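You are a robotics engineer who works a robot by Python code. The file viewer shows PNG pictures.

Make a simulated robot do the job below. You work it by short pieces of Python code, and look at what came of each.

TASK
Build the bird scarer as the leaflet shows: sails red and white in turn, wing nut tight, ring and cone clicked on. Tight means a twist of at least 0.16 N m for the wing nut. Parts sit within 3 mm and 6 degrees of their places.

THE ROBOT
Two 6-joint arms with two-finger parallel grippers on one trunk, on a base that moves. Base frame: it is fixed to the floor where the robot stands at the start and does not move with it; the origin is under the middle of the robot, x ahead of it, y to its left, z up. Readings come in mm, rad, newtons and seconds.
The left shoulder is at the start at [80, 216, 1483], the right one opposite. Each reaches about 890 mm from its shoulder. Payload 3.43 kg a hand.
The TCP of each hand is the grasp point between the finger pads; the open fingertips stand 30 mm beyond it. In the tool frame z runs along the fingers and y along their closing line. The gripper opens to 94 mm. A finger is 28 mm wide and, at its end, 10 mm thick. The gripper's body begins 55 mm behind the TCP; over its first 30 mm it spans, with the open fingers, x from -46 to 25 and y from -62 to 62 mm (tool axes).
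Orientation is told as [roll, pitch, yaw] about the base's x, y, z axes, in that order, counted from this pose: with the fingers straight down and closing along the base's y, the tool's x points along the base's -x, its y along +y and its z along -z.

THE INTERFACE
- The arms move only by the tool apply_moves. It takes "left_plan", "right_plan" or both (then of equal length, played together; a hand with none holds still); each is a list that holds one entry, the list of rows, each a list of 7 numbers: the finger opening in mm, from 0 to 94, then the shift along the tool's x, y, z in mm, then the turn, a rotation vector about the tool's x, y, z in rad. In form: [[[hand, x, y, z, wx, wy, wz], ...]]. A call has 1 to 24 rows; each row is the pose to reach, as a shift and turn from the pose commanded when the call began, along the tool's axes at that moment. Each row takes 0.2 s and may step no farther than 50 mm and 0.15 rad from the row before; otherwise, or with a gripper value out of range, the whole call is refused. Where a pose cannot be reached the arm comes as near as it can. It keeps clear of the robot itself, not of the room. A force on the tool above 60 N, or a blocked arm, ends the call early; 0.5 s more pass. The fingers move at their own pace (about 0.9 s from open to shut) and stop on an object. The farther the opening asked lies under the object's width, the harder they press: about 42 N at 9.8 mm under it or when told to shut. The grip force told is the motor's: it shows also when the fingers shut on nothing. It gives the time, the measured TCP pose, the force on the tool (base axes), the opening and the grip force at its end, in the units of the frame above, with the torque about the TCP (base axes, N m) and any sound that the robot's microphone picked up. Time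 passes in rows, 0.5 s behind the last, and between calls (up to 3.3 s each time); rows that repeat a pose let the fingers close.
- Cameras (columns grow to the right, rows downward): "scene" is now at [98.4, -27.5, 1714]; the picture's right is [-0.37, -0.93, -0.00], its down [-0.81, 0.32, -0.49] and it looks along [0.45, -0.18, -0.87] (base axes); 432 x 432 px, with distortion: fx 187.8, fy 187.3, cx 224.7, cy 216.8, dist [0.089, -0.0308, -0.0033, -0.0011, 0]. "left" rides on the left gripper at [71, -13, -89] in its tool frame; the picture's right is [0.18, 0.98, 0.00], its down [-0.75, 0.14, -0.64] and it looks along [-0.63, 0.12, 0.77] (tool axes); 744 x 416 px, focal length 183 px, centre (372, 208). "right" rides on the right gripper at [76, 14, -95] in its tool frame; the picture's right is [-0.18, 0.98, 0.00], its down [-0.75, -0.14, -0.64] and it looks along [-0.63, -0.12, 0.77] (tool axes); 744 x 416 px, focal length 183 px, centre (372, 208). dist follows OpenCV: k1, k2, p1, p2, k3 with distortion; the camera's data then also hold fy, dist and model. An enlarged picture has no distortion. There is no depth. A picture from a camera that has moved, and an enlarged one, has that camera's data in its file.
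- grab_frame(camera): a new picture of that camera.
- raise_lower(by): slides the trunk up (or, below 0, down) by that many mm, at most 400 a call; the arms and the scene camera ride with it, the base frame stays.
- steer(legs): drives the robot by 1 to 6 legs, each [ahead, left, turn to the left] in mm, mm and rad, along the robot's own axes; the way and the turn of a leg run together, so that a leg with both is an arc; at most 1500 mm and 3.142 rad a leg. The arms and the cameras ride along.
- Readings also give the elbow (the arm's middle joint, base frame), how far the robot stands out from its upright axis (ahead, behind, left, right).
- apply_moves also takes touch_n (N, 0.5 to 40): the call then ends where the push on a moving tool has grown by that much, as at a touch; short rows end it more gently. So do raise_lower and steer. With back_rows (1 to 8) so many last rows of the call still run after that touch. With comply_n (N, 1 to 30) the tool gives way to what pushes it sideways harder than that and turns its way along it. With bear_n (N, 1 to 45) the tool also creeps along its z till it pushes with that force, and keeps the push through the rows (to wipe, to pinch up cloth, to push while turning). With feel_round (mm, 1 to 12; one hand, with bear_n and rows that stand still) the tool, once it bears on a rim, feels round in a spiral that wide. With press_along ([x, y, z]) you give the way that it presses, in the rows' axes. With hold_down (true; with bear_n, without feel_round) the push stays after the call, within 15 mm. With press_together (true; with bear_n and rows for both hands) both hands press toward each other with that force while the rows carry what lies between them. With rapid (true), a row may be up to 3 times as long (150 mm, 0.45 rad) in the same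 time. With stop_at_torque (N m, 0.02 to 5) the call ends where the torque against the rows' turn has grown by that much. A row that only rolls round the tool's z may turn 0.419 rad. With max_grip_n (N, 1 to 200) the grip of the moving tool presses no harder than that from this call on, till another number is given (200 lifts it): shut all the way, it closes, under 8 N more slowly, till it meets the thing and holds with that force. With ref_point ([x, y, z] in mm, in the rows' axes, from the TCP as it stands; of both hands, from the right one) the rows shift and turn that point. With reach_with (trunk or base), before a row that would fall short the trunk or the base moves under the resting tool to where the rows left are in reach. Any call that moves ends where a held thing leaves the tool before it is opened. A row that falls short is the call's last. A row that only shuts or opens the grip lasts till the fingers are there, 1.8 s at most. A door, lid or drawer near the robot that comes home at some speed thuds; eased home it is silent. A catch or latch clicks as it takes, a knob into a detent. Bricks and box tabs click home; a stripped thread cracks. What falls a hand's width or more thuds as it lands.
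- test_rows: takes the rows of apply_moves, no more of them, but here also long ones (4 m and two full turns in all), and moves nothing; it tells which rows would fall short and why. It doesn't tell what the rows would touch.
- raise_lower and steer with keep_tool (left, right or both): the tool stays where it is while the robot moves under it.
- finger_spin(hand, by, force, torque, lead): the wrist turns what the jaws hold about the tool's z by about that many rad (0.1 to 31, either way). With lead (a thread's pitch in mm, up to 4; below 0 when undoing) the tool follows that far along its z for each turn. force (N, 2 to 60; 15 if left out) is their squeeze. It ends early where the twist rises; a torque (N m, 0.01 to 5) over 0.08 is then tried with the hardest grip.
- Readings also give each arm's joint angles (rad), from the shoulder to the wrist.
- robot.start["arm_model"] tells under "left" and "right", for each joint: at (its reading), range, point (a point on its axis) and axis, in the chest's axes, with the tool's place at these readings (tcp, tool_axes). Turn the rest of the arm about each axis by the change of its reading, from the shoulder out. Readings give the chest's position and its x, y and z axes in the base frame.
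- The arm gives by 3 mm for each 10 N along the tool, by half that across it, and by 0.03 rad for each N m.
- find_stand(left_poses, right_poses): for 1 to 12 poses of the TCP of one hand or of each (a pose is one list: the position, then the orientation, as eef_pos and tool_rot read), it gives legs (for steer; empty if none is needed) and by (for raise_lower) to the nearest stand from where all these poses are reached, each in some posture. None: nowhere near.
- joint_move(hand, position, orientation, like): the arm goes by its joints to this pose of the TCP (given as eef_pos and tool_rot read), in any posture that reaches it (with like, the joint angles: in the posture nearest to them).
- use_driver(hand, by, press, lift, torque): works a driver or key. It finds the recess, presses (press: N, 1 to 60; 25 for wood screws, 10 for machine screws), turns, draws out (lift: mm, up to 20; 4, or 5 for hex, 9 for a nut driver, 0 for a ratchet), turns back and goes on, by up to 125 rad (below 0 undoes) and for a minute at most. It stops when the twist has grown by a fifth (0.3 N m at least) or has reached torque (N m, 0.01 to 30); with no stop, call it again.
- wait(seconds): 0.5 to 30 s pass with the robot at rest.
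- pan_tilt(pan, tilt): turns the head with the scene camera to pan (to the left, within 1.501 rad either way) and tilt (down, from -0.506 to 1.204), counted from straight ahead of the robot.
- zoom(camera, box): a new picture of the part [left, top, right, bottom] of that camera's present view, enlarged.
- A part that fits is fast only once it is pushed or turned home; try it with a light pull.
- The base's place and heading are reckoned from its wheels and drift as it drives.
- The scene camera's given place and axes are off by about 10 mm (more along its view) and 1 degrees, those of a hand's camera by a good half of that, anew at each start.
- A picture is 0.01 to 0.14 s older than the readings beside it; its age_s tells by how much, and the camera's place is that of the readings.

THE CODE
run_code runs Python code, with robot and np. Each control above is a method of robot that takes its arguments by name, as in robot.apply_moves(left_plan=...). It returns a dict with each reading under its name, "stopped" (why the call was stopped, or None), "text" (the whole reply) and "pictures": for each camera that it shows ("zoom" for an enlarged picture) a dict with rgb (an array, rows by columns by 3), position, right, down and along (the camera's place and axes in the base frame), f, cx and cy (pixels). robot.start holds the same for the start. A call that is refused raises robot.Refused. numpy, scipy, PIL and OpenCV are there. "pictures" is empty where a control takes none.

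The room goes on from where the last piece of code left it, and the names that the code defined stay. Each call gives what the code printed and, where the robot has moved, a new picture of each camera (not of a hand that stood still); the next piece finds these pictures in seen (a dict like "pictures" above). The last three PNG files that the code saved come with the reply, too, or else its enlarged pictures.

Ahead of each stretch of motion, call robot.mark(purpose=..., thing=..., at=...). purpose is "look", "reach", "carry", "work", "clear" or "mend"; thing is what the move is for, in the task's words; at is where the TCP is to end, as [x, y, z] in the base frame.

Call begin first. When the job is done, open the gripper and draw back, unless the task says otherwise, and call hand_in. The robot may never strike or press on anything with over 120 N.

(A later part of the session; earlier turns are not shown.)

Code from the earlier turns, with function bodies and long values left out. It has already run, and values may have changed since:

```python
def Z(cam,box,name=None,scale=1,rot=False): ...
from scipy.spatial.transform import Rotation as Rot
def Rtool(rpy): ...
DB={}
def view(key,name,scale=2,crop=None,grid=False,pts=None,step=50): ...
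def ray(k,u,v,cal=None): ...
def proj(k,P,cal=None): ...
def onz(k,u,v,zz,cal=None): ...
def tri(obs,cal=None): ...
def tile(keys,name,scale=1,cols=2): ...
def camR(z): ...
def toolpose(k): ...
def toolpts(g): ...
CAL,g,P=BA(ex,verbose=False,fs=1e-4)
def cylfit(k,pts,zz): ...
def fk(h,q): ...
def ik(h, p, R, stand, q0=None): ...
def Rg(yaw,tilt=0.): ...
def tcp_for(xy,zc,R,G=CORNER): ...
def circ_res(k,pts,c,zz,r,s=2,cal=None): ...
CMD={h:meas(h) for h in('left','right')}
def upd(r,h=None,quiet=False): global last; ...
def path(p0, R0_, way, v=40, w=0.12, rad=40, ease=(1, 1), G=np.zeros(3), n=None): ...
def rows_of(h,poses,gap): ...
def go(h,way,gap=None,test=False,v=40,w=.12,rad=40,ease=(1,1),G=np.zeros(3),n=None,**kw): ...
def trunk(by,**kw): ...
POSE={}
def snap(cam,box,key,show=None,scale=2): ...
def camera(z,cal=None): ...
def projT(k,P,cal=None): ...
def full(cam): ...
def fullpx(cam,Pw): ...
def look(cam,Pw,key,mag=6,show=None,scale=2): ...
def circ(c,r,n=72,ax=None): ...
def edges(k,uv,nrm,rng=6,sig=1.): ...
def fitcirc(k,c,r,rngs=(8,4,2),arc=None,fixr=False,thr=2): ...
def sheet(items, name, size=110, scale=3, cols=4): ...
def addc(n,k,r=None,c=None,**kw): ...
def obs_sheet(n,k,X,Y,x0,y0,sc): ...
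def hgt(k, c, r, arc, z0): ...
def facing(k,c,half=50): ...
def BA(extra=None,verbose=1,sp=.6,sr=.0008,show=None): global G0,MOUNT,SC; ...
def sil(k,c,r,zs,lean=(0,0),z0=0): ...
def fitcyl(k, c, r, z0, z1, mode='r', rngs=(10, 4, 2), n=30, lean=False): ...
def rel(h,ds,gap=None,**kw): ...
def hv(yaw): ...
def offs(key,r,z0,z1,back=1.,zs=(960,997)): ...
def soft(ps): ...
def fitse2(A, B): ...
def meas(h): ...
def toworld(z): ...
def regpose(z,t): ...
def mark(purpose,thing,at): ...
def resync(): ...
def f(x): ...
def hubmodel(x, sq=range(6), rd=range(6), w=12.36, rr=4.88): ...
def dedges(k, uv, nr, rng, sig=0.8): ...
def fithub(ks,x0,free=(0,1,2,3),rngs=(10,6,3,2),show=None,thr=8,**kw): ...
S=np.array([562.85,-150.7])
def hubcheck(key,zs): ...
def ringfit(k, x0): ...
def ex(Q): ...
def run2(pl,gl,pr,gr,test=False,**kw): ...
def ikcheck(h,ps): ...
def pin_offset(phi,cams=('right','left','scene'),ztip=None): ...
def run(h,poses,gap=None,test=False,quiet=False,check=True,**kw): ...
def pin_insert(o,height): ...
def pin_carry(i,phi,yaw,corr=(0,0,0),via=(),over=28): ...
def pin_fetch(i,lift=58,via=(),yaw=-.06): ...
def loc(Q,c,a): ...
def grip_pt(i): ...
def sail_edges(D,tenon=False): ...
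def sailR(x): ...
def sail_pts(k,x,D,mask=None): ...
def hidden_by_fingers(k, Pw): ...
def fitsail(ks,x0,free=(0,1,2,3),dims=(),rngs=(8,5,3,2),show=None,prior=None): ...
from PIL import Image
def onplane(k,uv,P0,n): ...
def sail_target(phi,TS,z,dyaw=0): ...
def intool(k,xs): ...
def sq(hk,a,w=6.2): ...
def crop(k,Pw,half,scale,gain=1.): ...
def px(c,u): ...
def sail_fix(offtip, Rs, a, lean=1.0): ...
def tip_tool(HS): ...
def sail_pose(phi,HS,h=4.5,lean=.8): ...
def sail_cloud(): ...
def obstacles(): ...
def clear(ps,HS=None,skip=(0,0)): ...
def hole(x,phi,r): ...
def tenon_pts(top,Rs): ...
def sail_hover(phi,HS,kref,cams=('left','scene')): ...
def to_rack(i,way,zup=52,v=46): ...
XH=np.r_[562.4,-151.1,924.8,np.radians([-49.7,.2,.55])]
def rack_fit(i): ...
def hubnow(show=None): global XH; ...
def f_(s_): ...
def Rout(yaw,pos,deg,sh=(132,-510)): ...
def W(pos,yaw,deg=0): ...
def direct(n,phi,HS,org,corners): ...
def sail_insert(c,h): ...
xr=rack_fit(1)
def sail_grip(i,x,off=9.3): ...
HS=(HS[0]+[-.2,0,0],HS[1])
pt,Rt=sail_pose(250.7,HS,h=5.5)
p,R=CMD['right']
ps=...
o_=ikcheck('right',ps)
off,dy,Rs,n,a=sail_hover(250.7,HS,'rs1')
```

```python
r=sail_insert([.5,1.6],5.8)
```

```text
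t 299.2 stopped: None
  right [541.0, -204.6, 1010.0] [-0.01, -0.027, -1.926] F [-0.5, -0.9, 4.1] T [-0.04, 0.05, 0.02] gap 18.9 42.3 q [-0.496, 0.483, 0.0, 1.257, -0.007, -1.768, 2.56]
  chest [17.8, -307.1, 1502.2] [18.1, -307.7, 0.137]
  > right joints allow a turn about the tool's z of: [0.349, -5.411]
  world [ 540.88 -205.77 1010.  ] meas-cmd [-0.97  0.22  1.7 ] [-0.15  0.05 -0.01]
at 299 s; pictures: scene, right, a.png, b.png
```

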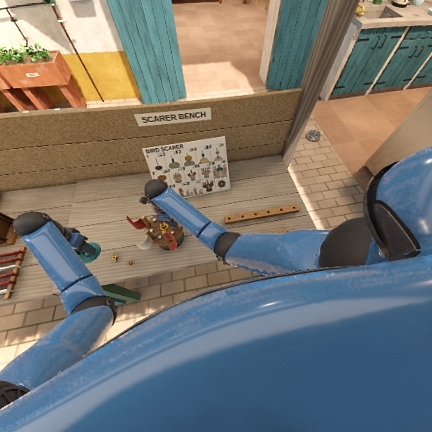

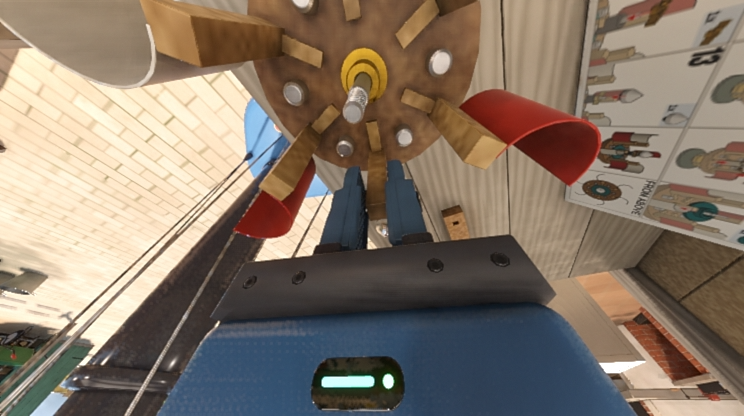

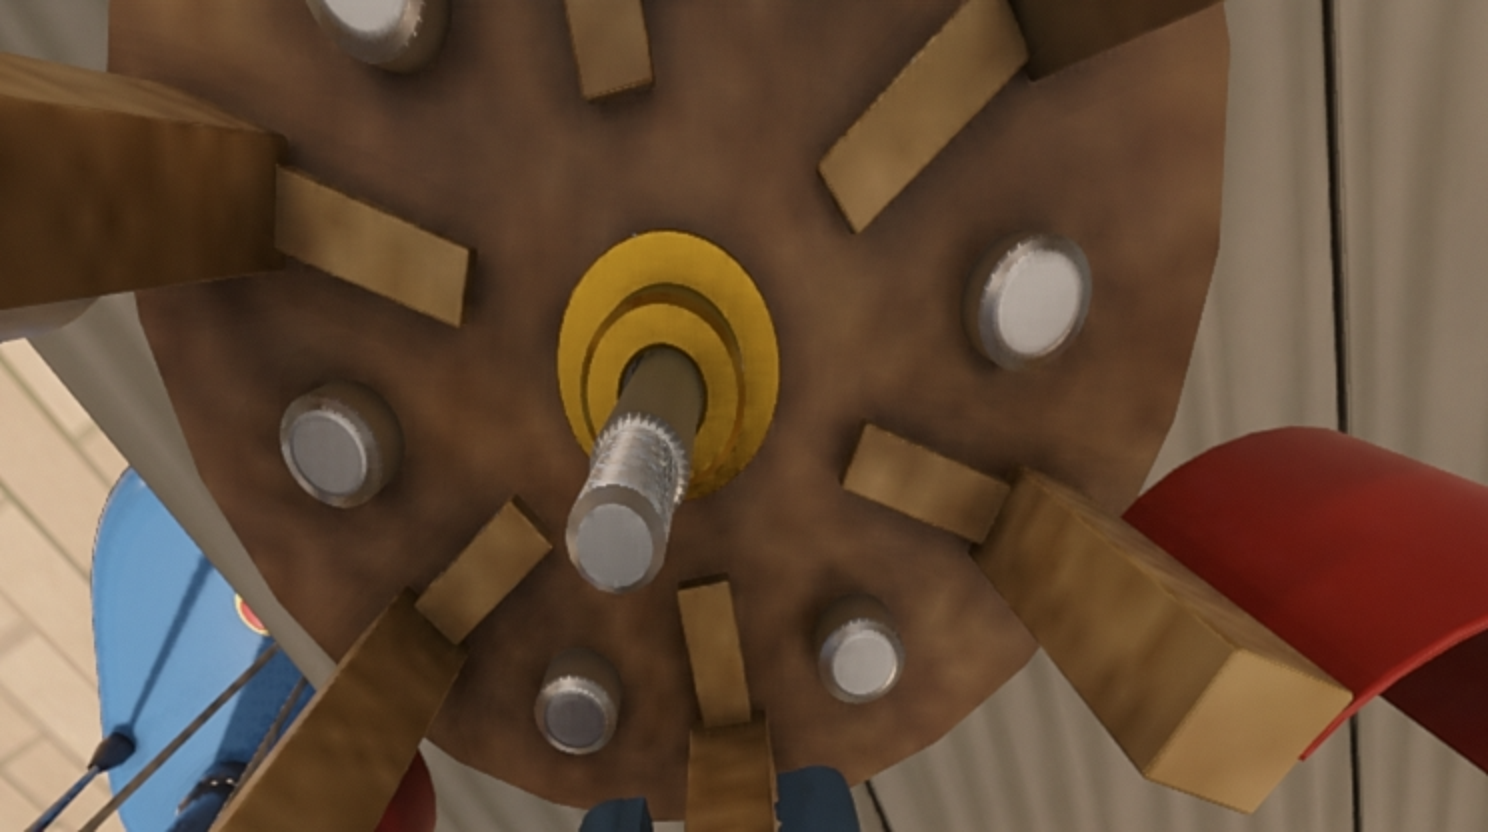

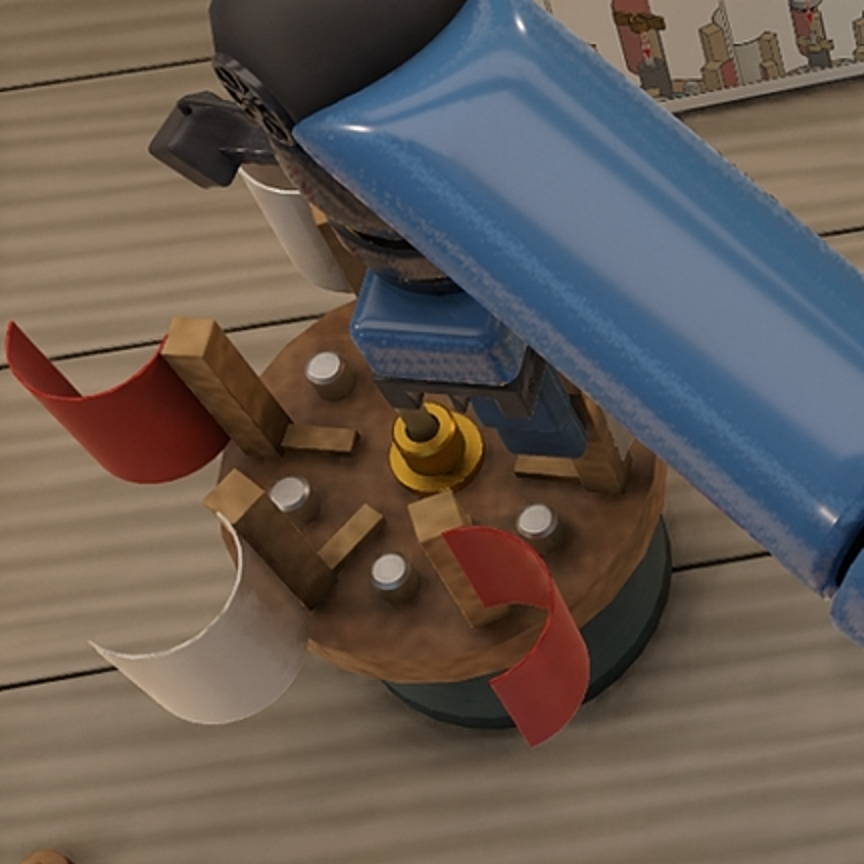

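```python
placed=[-49.3,70.7,190.7,130.7,10.7,250.7]
T=P['tubeRtop'].copy();p,R=CMD['right'];Rn=Rg(.17)
ps=[(p,R)]+soft(path(p,R,[(p-R[:,2]*52,R),W([531,-310,1052],-1.1),W([T[0],T[1],990],-.35),(np.r_[T[:2],925],Rn),(np.r_[T[:2],897],Rn)],v=40,w=.145,rad=20))
print(len(ps));o_=ikcheck('right',ps);clear(ps,skip=(3,0));print(o_[:,3].round(2))
print([q[0].round(0) for q in ps])
```

```text
21
ik max err 0.0 j6 min -1.96 j7 0.15 2.56 elbow 1.25
{'sail-49': (np.float64(31.7), 3), 'sail70': (np.float64(109.1), 3), 'sail190': (np.float64(33.0), 3), 'sail130': (np.float64(81.8), 3), 'sail10': (np.float64(80.5), 3), 'sail250': (np.float64(11.9), 3), 'shaft': (np.float64(45.1), 3), 'pins': (np.float64(79.7), 3), 'hub': (np.float64(78.2), 20)}
[-1.76 -1.8  -1.88 -1.92 -1.93 -1.94 -1.95 -1.96 -1.96 -1.94 -1.92 -1.89 -1.86 -1.83 -1.78 -1.73 -1.67 -1.63 -1.56 -1.53 -1.52]
[array([ 542., -206., 1008.]), array([ 542., -206., 1022.]), array([ 542., -206., 1049.]), array([ 541., -220., 1059.]), array([ 539., -237., 1058.]), array([ 537., -255., 1056.]), array([ 535., -273., 1055.]), array([ 533., -291., 1053.]), array([ 531., -307., 1050.]), array([ 530., -322., 1041.]), array([ 529., -335., 1029.]), array([ 529., -348., 1018.]), array([ 528., -361., 1006.]), array([ 527., -371.,  994.]), array([ 527., -377.,  979.]), array([ 527., -378.,  961.]), array([ 527., -378.,  944.]), array([ 527., -378.,  929.]), array([ 527., -378.,  907.]), array([ 527., -378.,  899.]), array([ 527., -378.,  897.])]
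at 299 s; pictures: none, as the robot has not moved
```

```python
mark('reach','black tube',np.r_[T[:2],852])
r=run('right',ps,gap=[34]*5+[44]*(len(ps)-5))
look('right',T,'rt1',mag=6)
c,r_,e=fitcirc('rt1',T,11.9);print(c,r_,e,POSE[DB['rt1']['pid']][0])
sheet([('rt1',T,[circ(c,r_)],'t',300)],'a.png',size=140,scale=4)
look('scene',np.r_[S,950],'s_six',show='b.png')
```

```text
t 304.1 stopped: None
  right [526.1, -377.4, 897.7] [-0.002, 0.0, 0.166] F [0.5, 0.0, 0.0] T [0.02, 0.0, -0.01] gap 44.0 0.0 q [-0.18, 0.194, 0.0, 1.332, -0.002, -1.529, 0.154]
  chest [18.2, -307.1, 1502.1] [18.2, -307.7, 0.137]
  > right joints allow a turn about the tool's z of: [2.793, -3.142]
  world [ 526.53 -378.62  897.7 ] meas-cmd [-0.28 -0.37  0.7 ] [-0.11 -0.02 -0.05]
[ 527.52 -379.01  849.63] 11.826587495610331 0.21515019434501265 [ 527.03 -378.68  897.91]
at 304 s; pictures: scene, right, a.png, b.png
```

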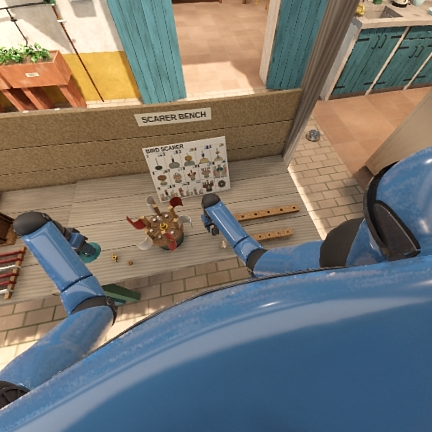

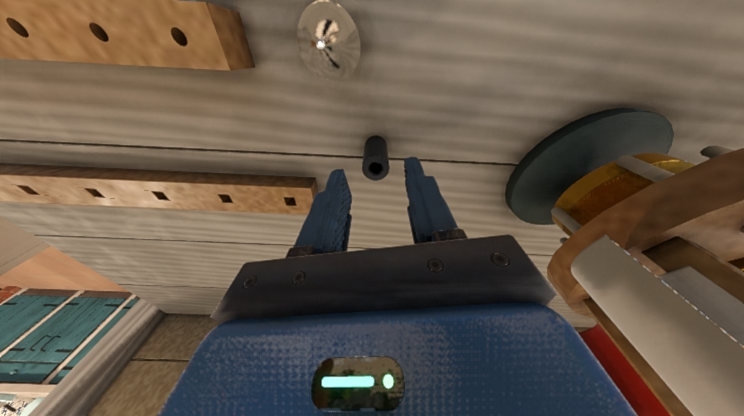

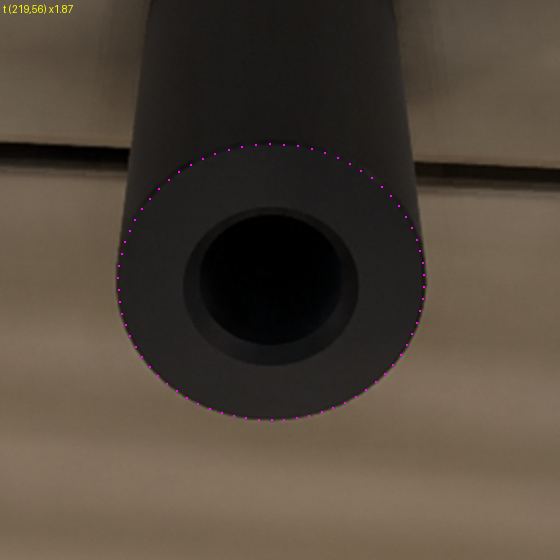

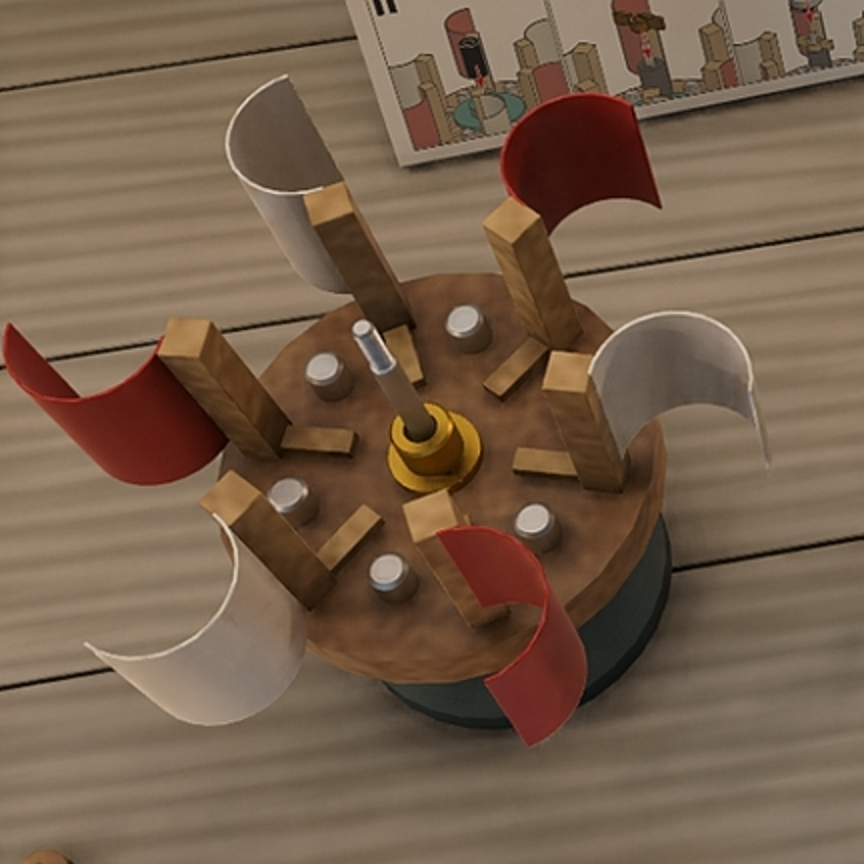

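```python
look('right',P['conetip']-[0,0,15],'rcone1',mag=4,show='c.png')
p,R=CMD['right'];g=np.array([527.4,-378.8,850.])
ps=soft(path(p,R,[(np.r_[g[:2],885],R),(g,R)],v=16,rad=8))
r=run('right',ps+[ps[-1]],gap=[44]*len(ps)+[12])
snap('right',[315,110,439,215],'rt2','a.png')
```

```text
t 306.3 stopped: None
  right [527.0, -378.5, 849.1] [-0.002, 0.002, 0.166] F [0.4, -0.9, 0.2] T [-0.01, -0.01, 0.01] gap 22.9 41.9 q [-0.176, 0.232, 0.0, 1.127, -0.002, -1.363, 0.15]
  chest [18.3, -307.0, 1502.1] [18.2, -307.7, 0.137]
  > right joints allow a turn about the tool's z of: [2.793, -3.142]
  world [ 527.43 -379.71  849.1 ] meas-cmd [ 0.03 -0.91 -0.9 ] [-0.13  0.09 -0.05]
at 306 s; pictures: scene, right, c.png, a.png
```

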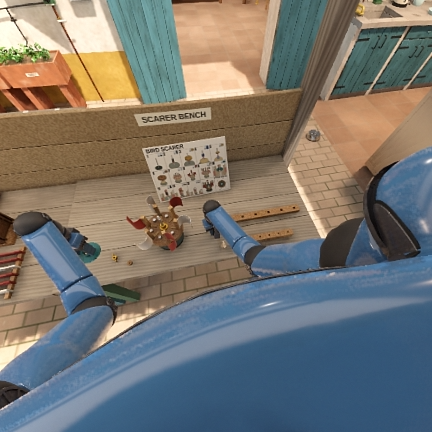

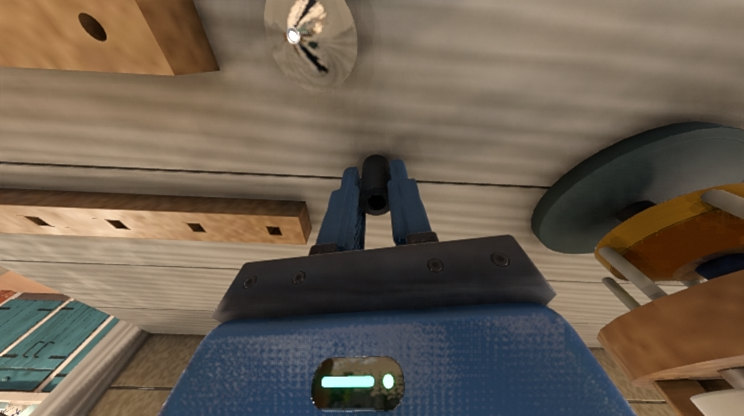

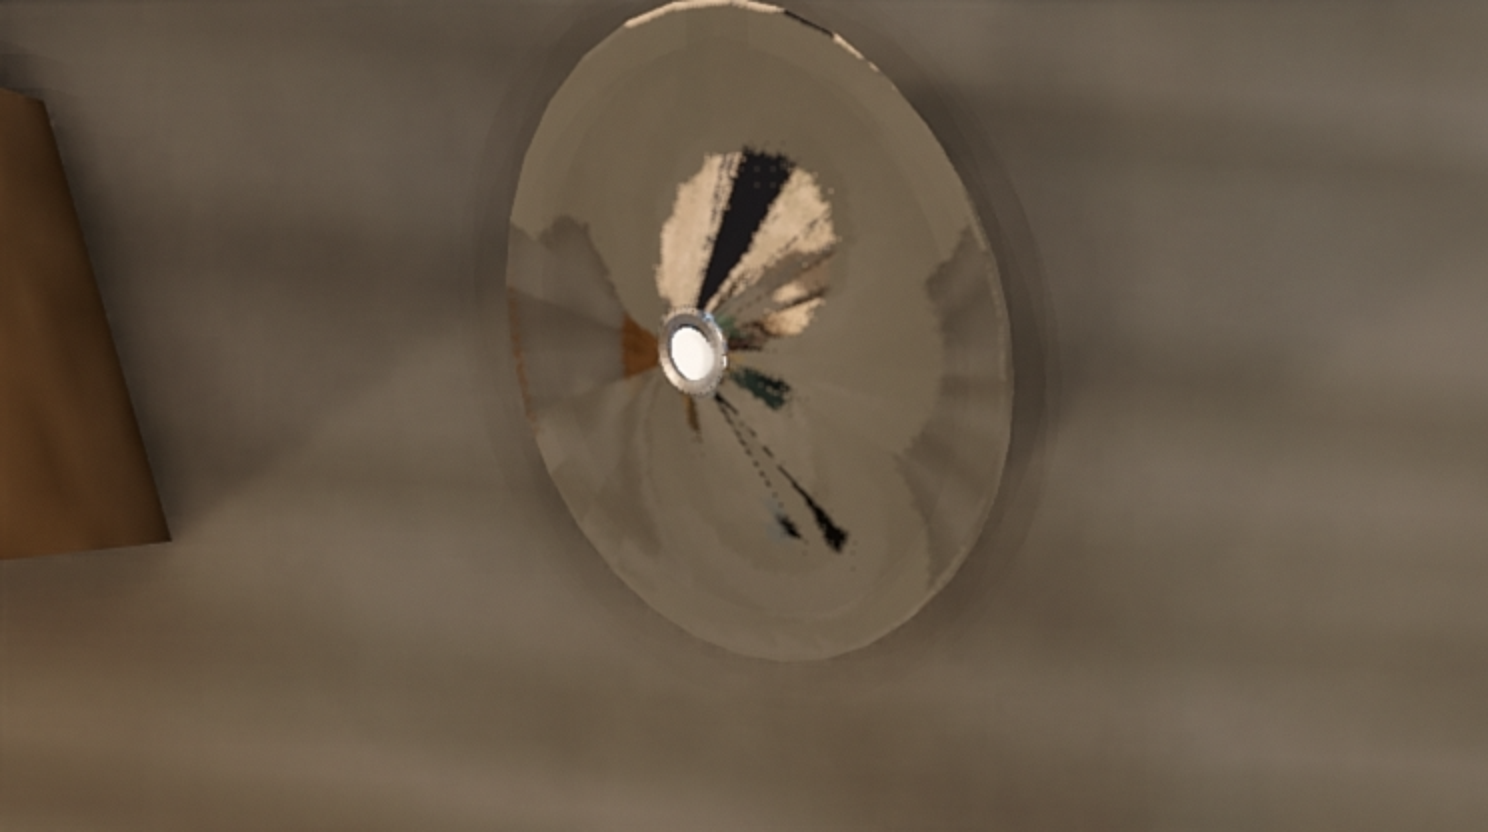

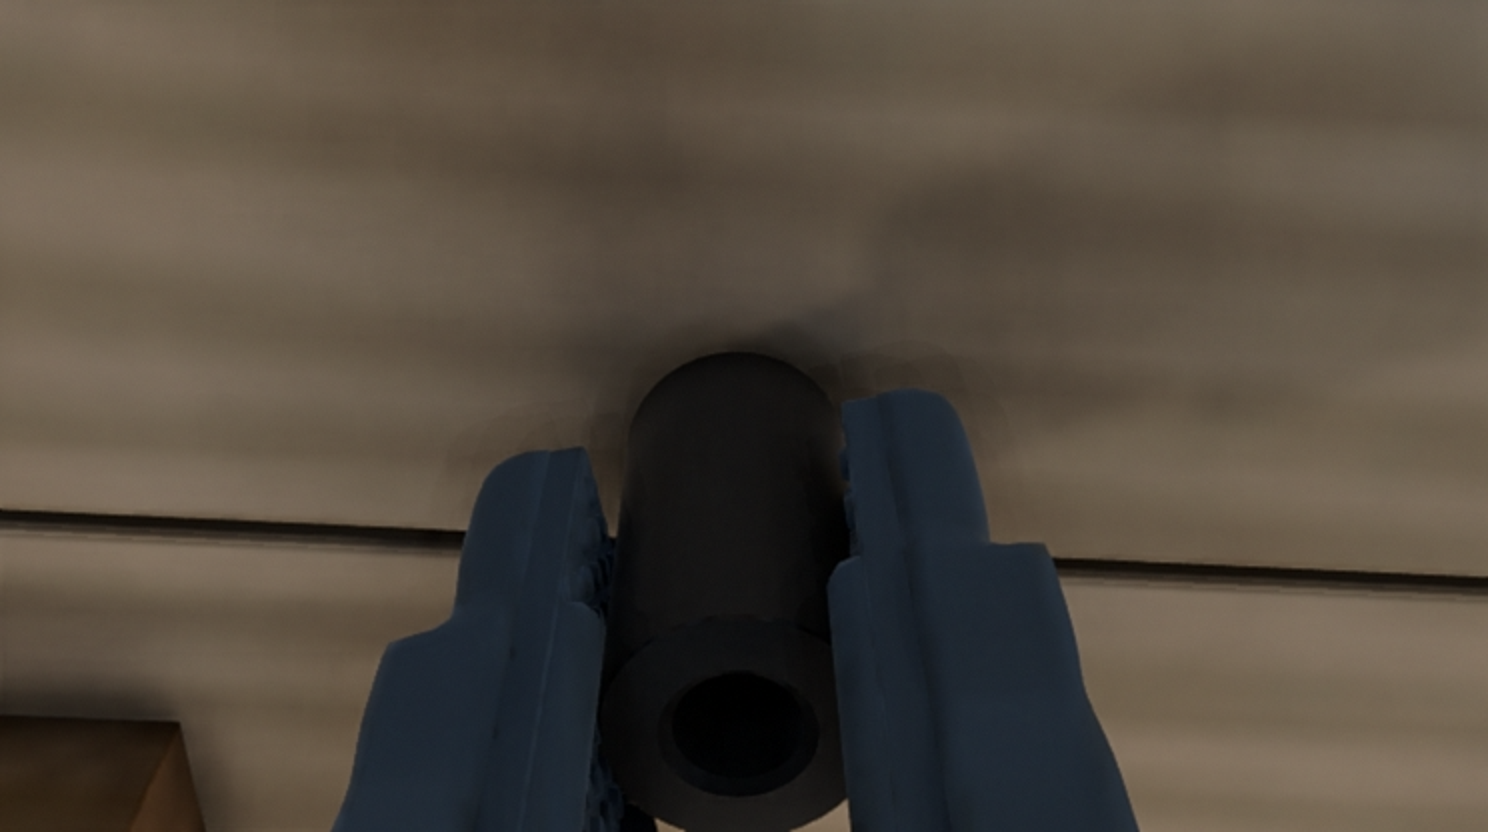

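```python
pl,Rl=POSE[full('left')['pid']];print(pl,CMD['left'][0],np.degrees(Rot.from_matrix(Rl@CMD['left'][1].T).as_rotvec()))
look('left',pl-[0,0,32],'lr1',mag=3.5,show='a.png')
xr_=ringfit('lr1',pl-[0,0,24.5]);RT=Rl.T@(xr_-pl)
Rn=Rg(.17);c=np.r_[S[:2],0];print(c)
def WL(pos,yaw,deg=0): return (np.array(pos,float),Rout(yaw,pos,deg,sh=(70,-82)))
p,R=CMD['left'];tgt=np.r_[562.6,-150.9,0]-np.r_[(Rn@RT)[:2],0]
psl=soft(path(p,R,[WL([535,60,1068],-.15,1.5),WL([553,-70,1082],.08,2),(tgt+[0,0,1088],Rout(.17,tgt,1,sh=(70,-82))),(tgt+[0,0,1055],Rn),(tgt+[0,0,1004],Rn)],v=32,w=.12,rad=10))
print(len(psl));o_=ikcheck('left',psl);print(o_[:,3].round(2));print([q[0].round(0) for q in psl])
```

```text
[ 489.64  131.02 1024.08] [ 490.   130.  1024.7] [-0.07 -0.04  0.24]
ring [489.53 130.8  999.78] in tool [ 0.07 -0.22 24.3 ] 0.4
[ 562.85 -150.7     0.  ]
16
ik max err 0.0 j6 min -1.99 j7 -0.74 0.3 elbow 1.34
[-1.87 -1.89 -1.92 -1.94 -1.96 -1.97 -1.97 -1.98 -1.98 -1.99 -1.99 -1.92 -1.83 -1.78 -1.76 -1.76]
[array([ 495.,  122., 1030.]), array([ 505.,  107., 1039.]), array([ 519.,   84., 1053.]), array([ 533.,   61., 1066.]), array([ 539.,   32., 1071.]), array([ 543.,    3., 1074.]), array([ 547.,  -27., 1077.]), array([ 551.,  -56., 1081.]), array([ 555.,  -86., 1083.]), array([ 558., -116., 1085.]), array([ 562., -145., 1087.]), array([ 563., -151., 1059.]), array([ 563., -151., 1029.]), array([ 563., -151., 1011.]), array([ 563., -151., 1006.]), array([ 563., -151., 1004.])]
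at 306 s; pictures: a.png
```

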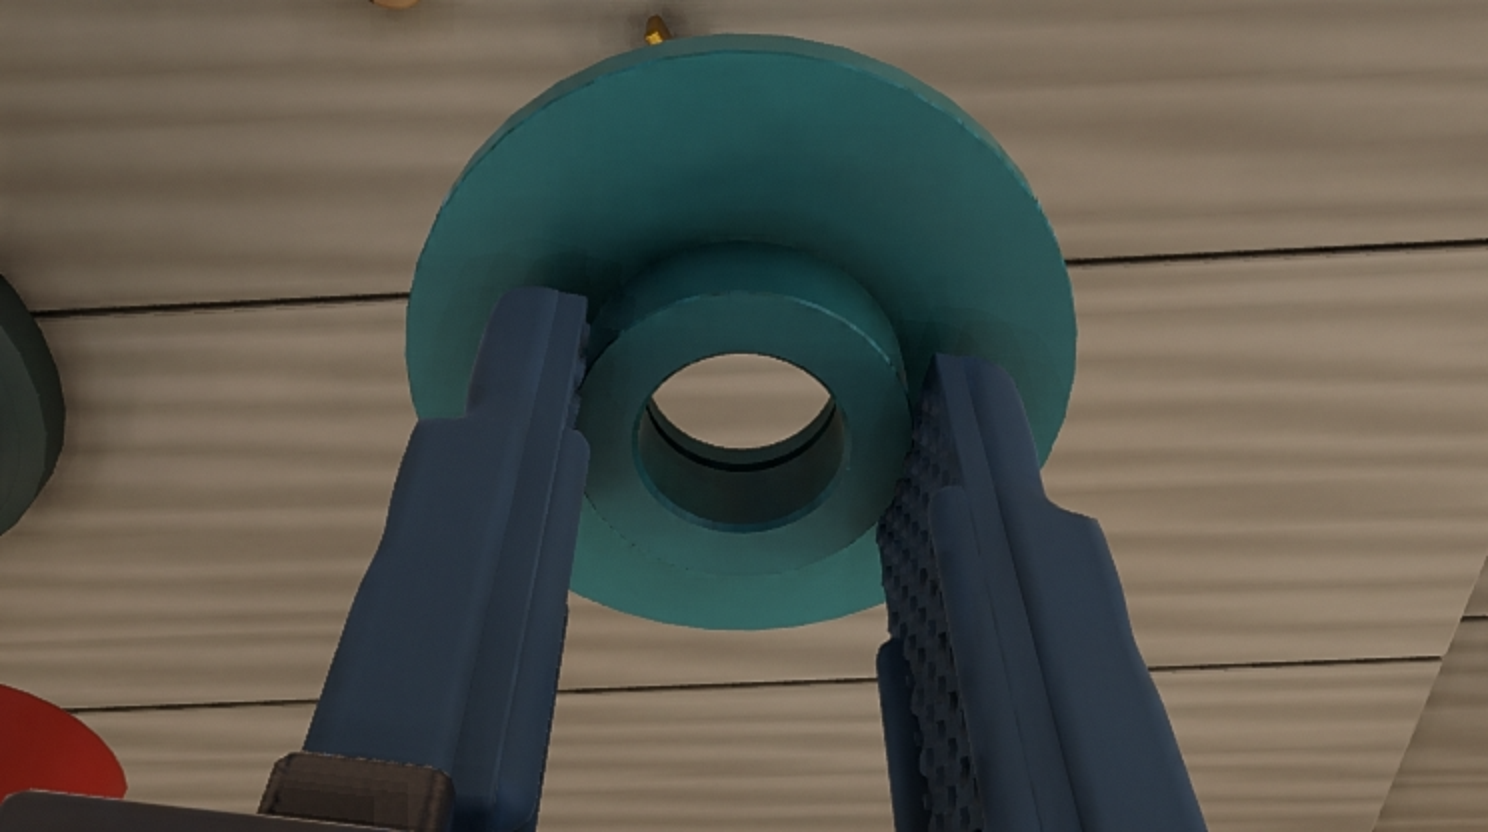

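```python
top=(tgt+[0,0,1087],Rout(.17,tgt,1.2,sh=(70,-82)))
psl=path(p,R,[WL([535,60,1068],-.15,1.5),WL([553,-70,1082],.08,2.2),top],v=36,w=.12,rad=20)+soft(path(*top,[(tgt+[0,0,1055],Rn),(tgt+[0,0,1004],Rn)],v=22,rad=5))
print(len(psl));o_=ikcheck('left',psl);print([q[0].round(0) for q in psl[8:]])
pr,Rr=CMD['right'];psr=path(pr,Rr,[(pr+[0,0,60],Rr),(np.array([530,-385,1025.]),Rr)],v=20,rad=30);psr=psr+[psr[-1]]*(len(psl)-len(psr))
run2(psl,29,psr,12,test=True)
assert o_[:,3].min()>-1.995 and len(psl)==len(psr)
mark('carry','ring',tgt+[0,0,975])
r=run2(psl,29,psr,12)
look('left',np.r_[S,965],'lr2',mag=2.6,show='a.png');look('scene',np.r_[S,960],'sr2',show='b.png');look('right',np.r_[S,985],'rr2',mag=4,show='c.png')
```

```text
18
ik max err 0.0 j6 min -1.98 j7 -0.73 0.3 elbow 1.34
[array([ 559., -122., 1085.]), array([ 562., -142., 1086.]), array([ 563., -151., 1087.]), array([ 563., -151., 1080.]), array([ 563., -151., 1065.]), array([ 563., -151., 1043.]), array([ 563., -151., 1022.]), array([ 563., -151., 1009.]), array([ 563., -151., 1005.]), array([ 563., -151., 1004.])]
every row is in reach
t 310.4 stopped: None
  left [562.6, -149.4, 1002.4] [-0.002, -0.002, 0.171] F [0.3, 0.1, -0.6] T [0.03, 0.0, 0.0] gap 40.1 41.8 q [-0.271, 0.417, 0.0, 1.339, 0.002, -1.752, 0.302]
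  right [531.0, -382.8, 1025.4] [-0.002, 0.002, 0.166] F [-0.1, 0.1, -0.7] T [-0.01, 0.03, 0.0] gap 22.9 42.4 q [-0.164, 0.215, 0.0, 1.71, -0.002, -1.927, 0.136]
  chest [18.3, -307.1, 1502.1] [18.2, -307.7, 0.137]
  > left joints allow a turn about the tool's z of: [3.316, -2.618]
  > right joints allow a turn about the tool's z of: [2.793, -3.142]
left [-0.32  0.17 -1.6 ]
right [1.44 1.   0.4 ]
at 310 s; pictures: scene, right, left, a.png, b.png, c.png
```

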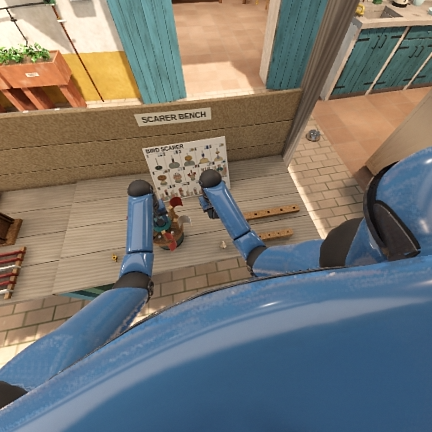

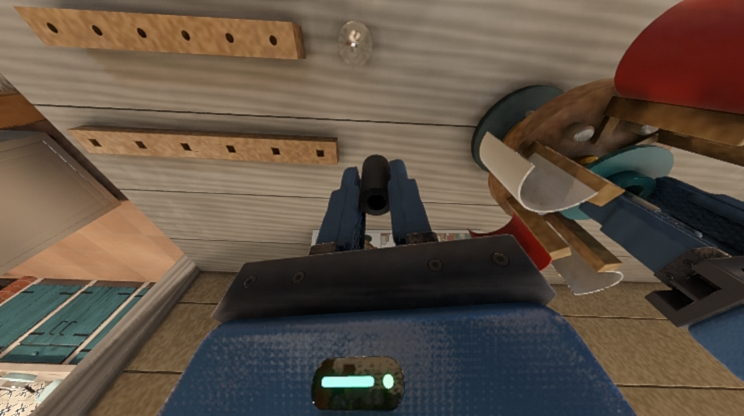

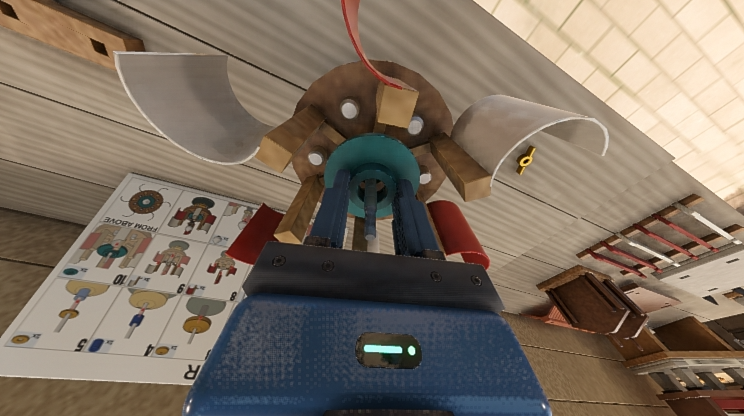

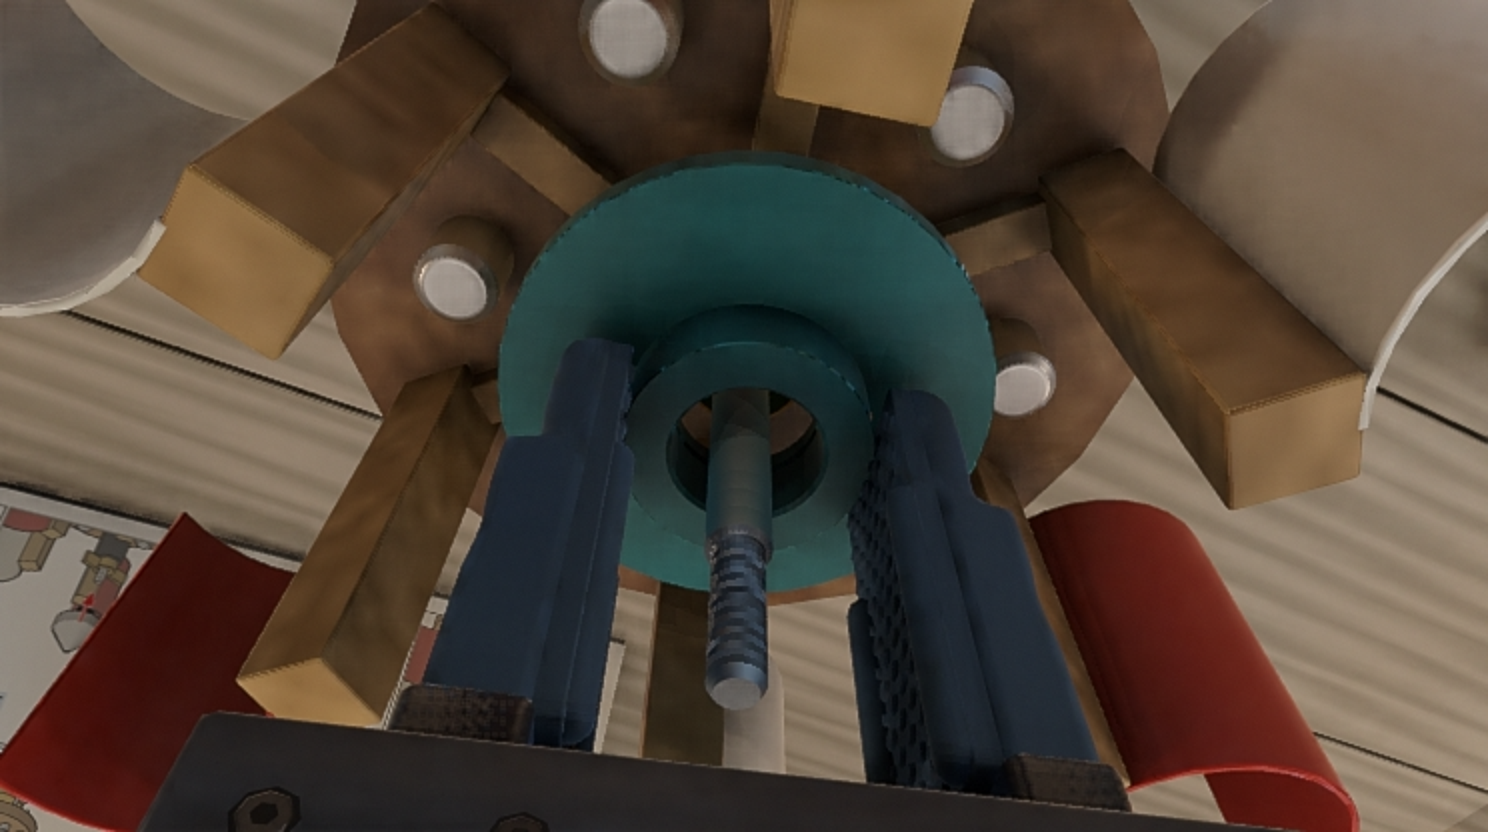

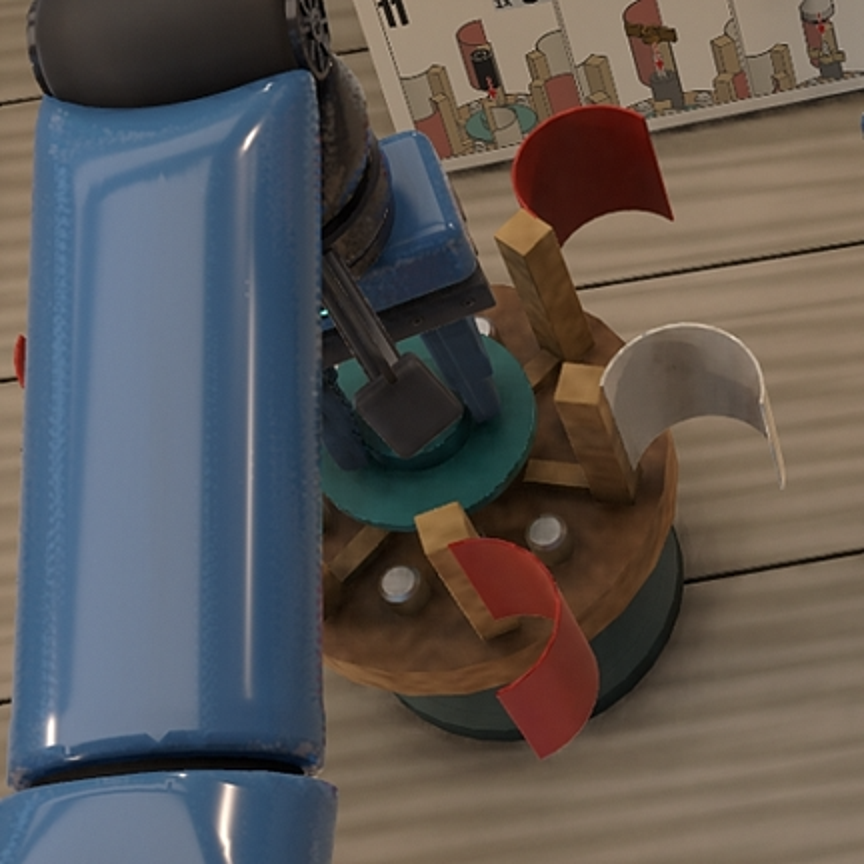

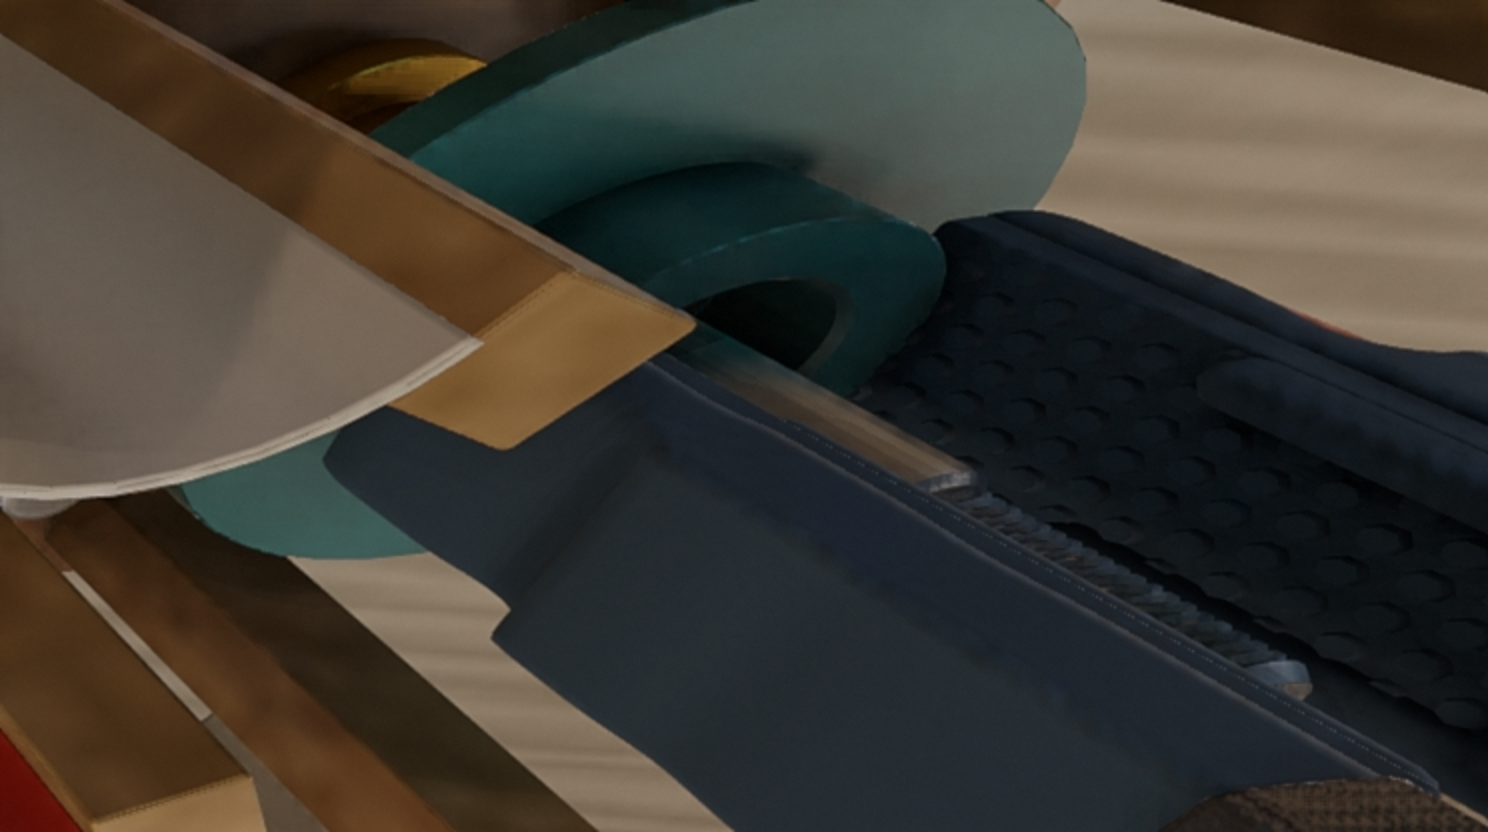

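```python
pl,Rl=POSE[DB['lr2']['pid']]
look('left',np.r_[S,1015],'lr3',mag=6)
xr_=ringfit('lr2',pl+Rl@RT)
c,r_,e=fitcirc('lr3',np.r_[onplane('lr2',np.array([737,694])/2,np.array([0,0,1029.4]),np.array([0,0,1.]))],2.9,rngs=(4,2));print('shaft top',c,r_,e)
cc,rr,ln,e,pts=fitcyl('lr3',S,5,982,1000,rngs=(14,6,2));print('shank',cc,rr,e)
sheet([('lr3',np.r_[S,1010],[circ(c,r_),pts],'t',400)],'a.png',size=200,scale=4)
xr2=ringfit('rr2',xr_);
Q=onplane('rr2',np.array([1296,691])/2,np.r_[S,1029.4],np.array([0,1.,0]));print('right cam shaft top',Q)
print('tilt',np.degrees(Rl[:2,2]),pl)
```

```text
ring [ 562.22 -150.41  979.04] in tool [-0.15 -0.17 23.92] 0.47
few edges lr3
shaft top [-55259302.39 -19957200.06      1029.4 ] 2.9 99
shank [ 563.06 -151.29] 5.056152225915057 0.1449910908066741
ring [ 561.58 -150.75  978.63] in tool [-69.5  224.85  46.62] 0.3
right cam shaft top [ 559.97 -150.7  1029.38]
tilt [ 0.13 -0.09] [ 561.99 -150.23 1002.96]
at 310 s; pictures: a.png
```

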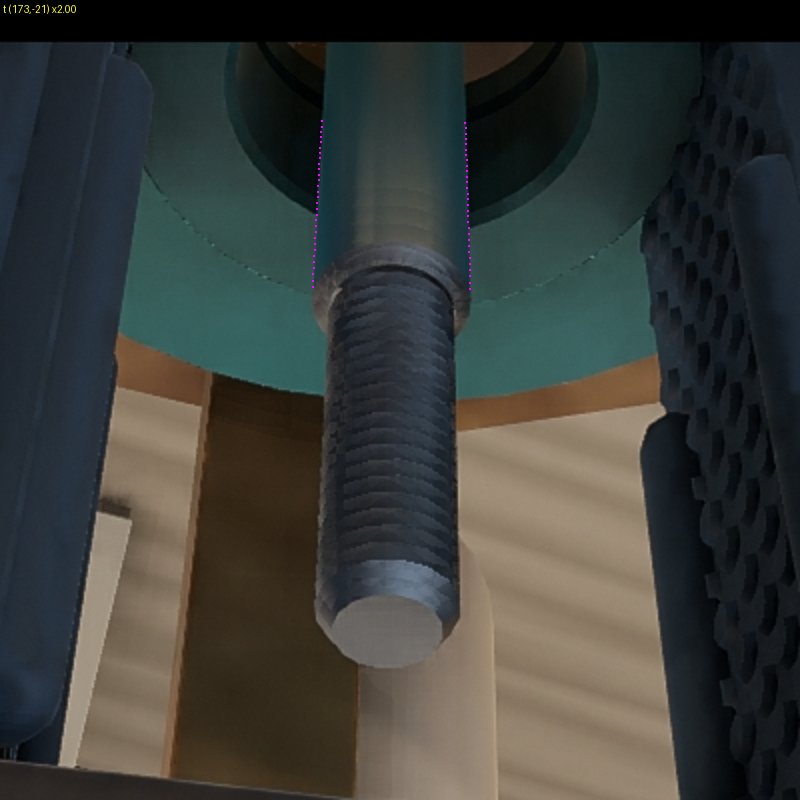

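```python
c0=onplane('lr3',np.array([387,631])/2+[173,-21],np.r_[S,1029.4],np.array([0,0,1.]))
c,r_,e=fitcirc('lr3',c0,2.9,rngs=(4,2));print('shaft top',c0,c,r_,e)
look('right',np.r_[S,1015],'rr3',mag=6,show='a.png')
print(camera('lr3')[0],camera('rr3')[0])
print(proj('rr3',c)*2,proj('rr3',np.r_[xr2[:2],1029.4])*2)
```

```text
shaft top [ 561.89 -151.75 1029.4 ] [ 561.98 -151.71 1029.4 ] 2.960651875518093 0.12079363842848237
[ 477.96 -181.41 1106.09] [ 455.17 -383.89 1121.  ]
[1035.01  573.29] [1058.52  569.05]
at 310 s; pictures: a.png
```

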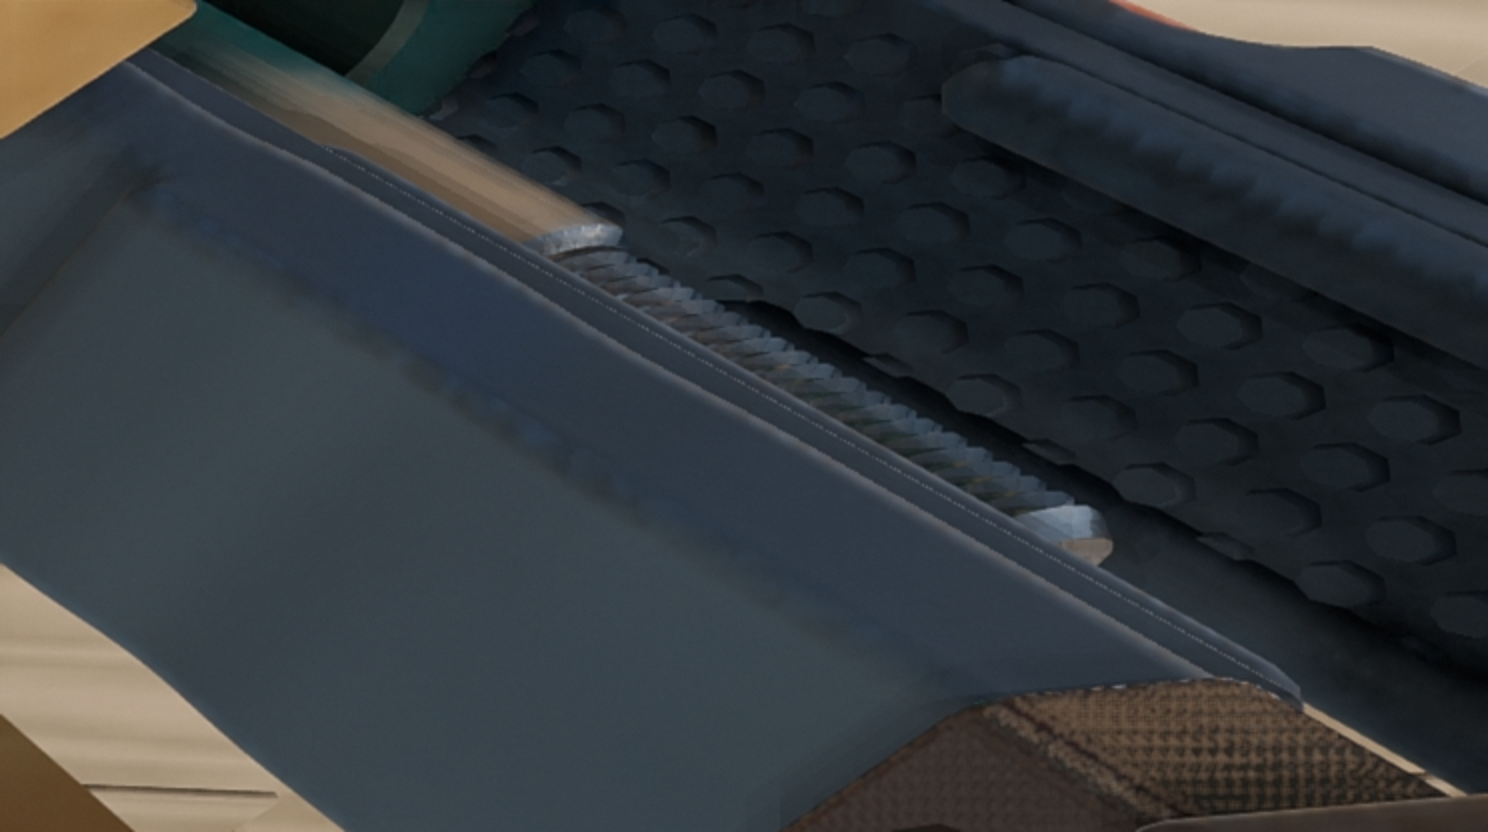

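```python
c=np.array([-.1,-1.1,0]);mark('work','ring',CMD['left'][0]+c-[0,0,29])
r=rel('left',[c+[0,0,-z] for z in (1.5,5,8,11,15,19,23,26,28.5,30.5)],gap=29,touch_n=10)
look('left',np.r_[S,950],'lr4',mag=2.6,show='a.png');look('right',np.r_[S,965],'rr4',mag=4,show='b.png')
pl,Rl=POSE[DB['lr4']['pid']];ringfit('lr4',pl+Rl@RT)
```

```text
t 312.7 stopped: None
  left [562.5, -149.2, 974.5] [0.0, -0.001, 0.17] F [-1.9, -0.2, 5.1] T [0.1, 0.15, 0.01] gap 40.1 41.8 q [-0.272, 0.419, 0.0, 1.246, 0.0, -1.667, 0.304]
  chest [16.7, -306.5, 1502.9] [18.1, -307.7, 0.137]
  > left joints allow a turn about the tool's z of: [3.316, -2.618]
  > heard: snap
  world [ 562.21 -150.3   974.5 ] meas-cmd [-0.32  1.47  1.  ] [ 0.01 -0.06  0.18]
ring [ 562.89 -150.89  950.89] in tool [-0.16 -0.09 24.1 ] 0.37
at 313 s; pictures: scene, left, a.png, b.png
```

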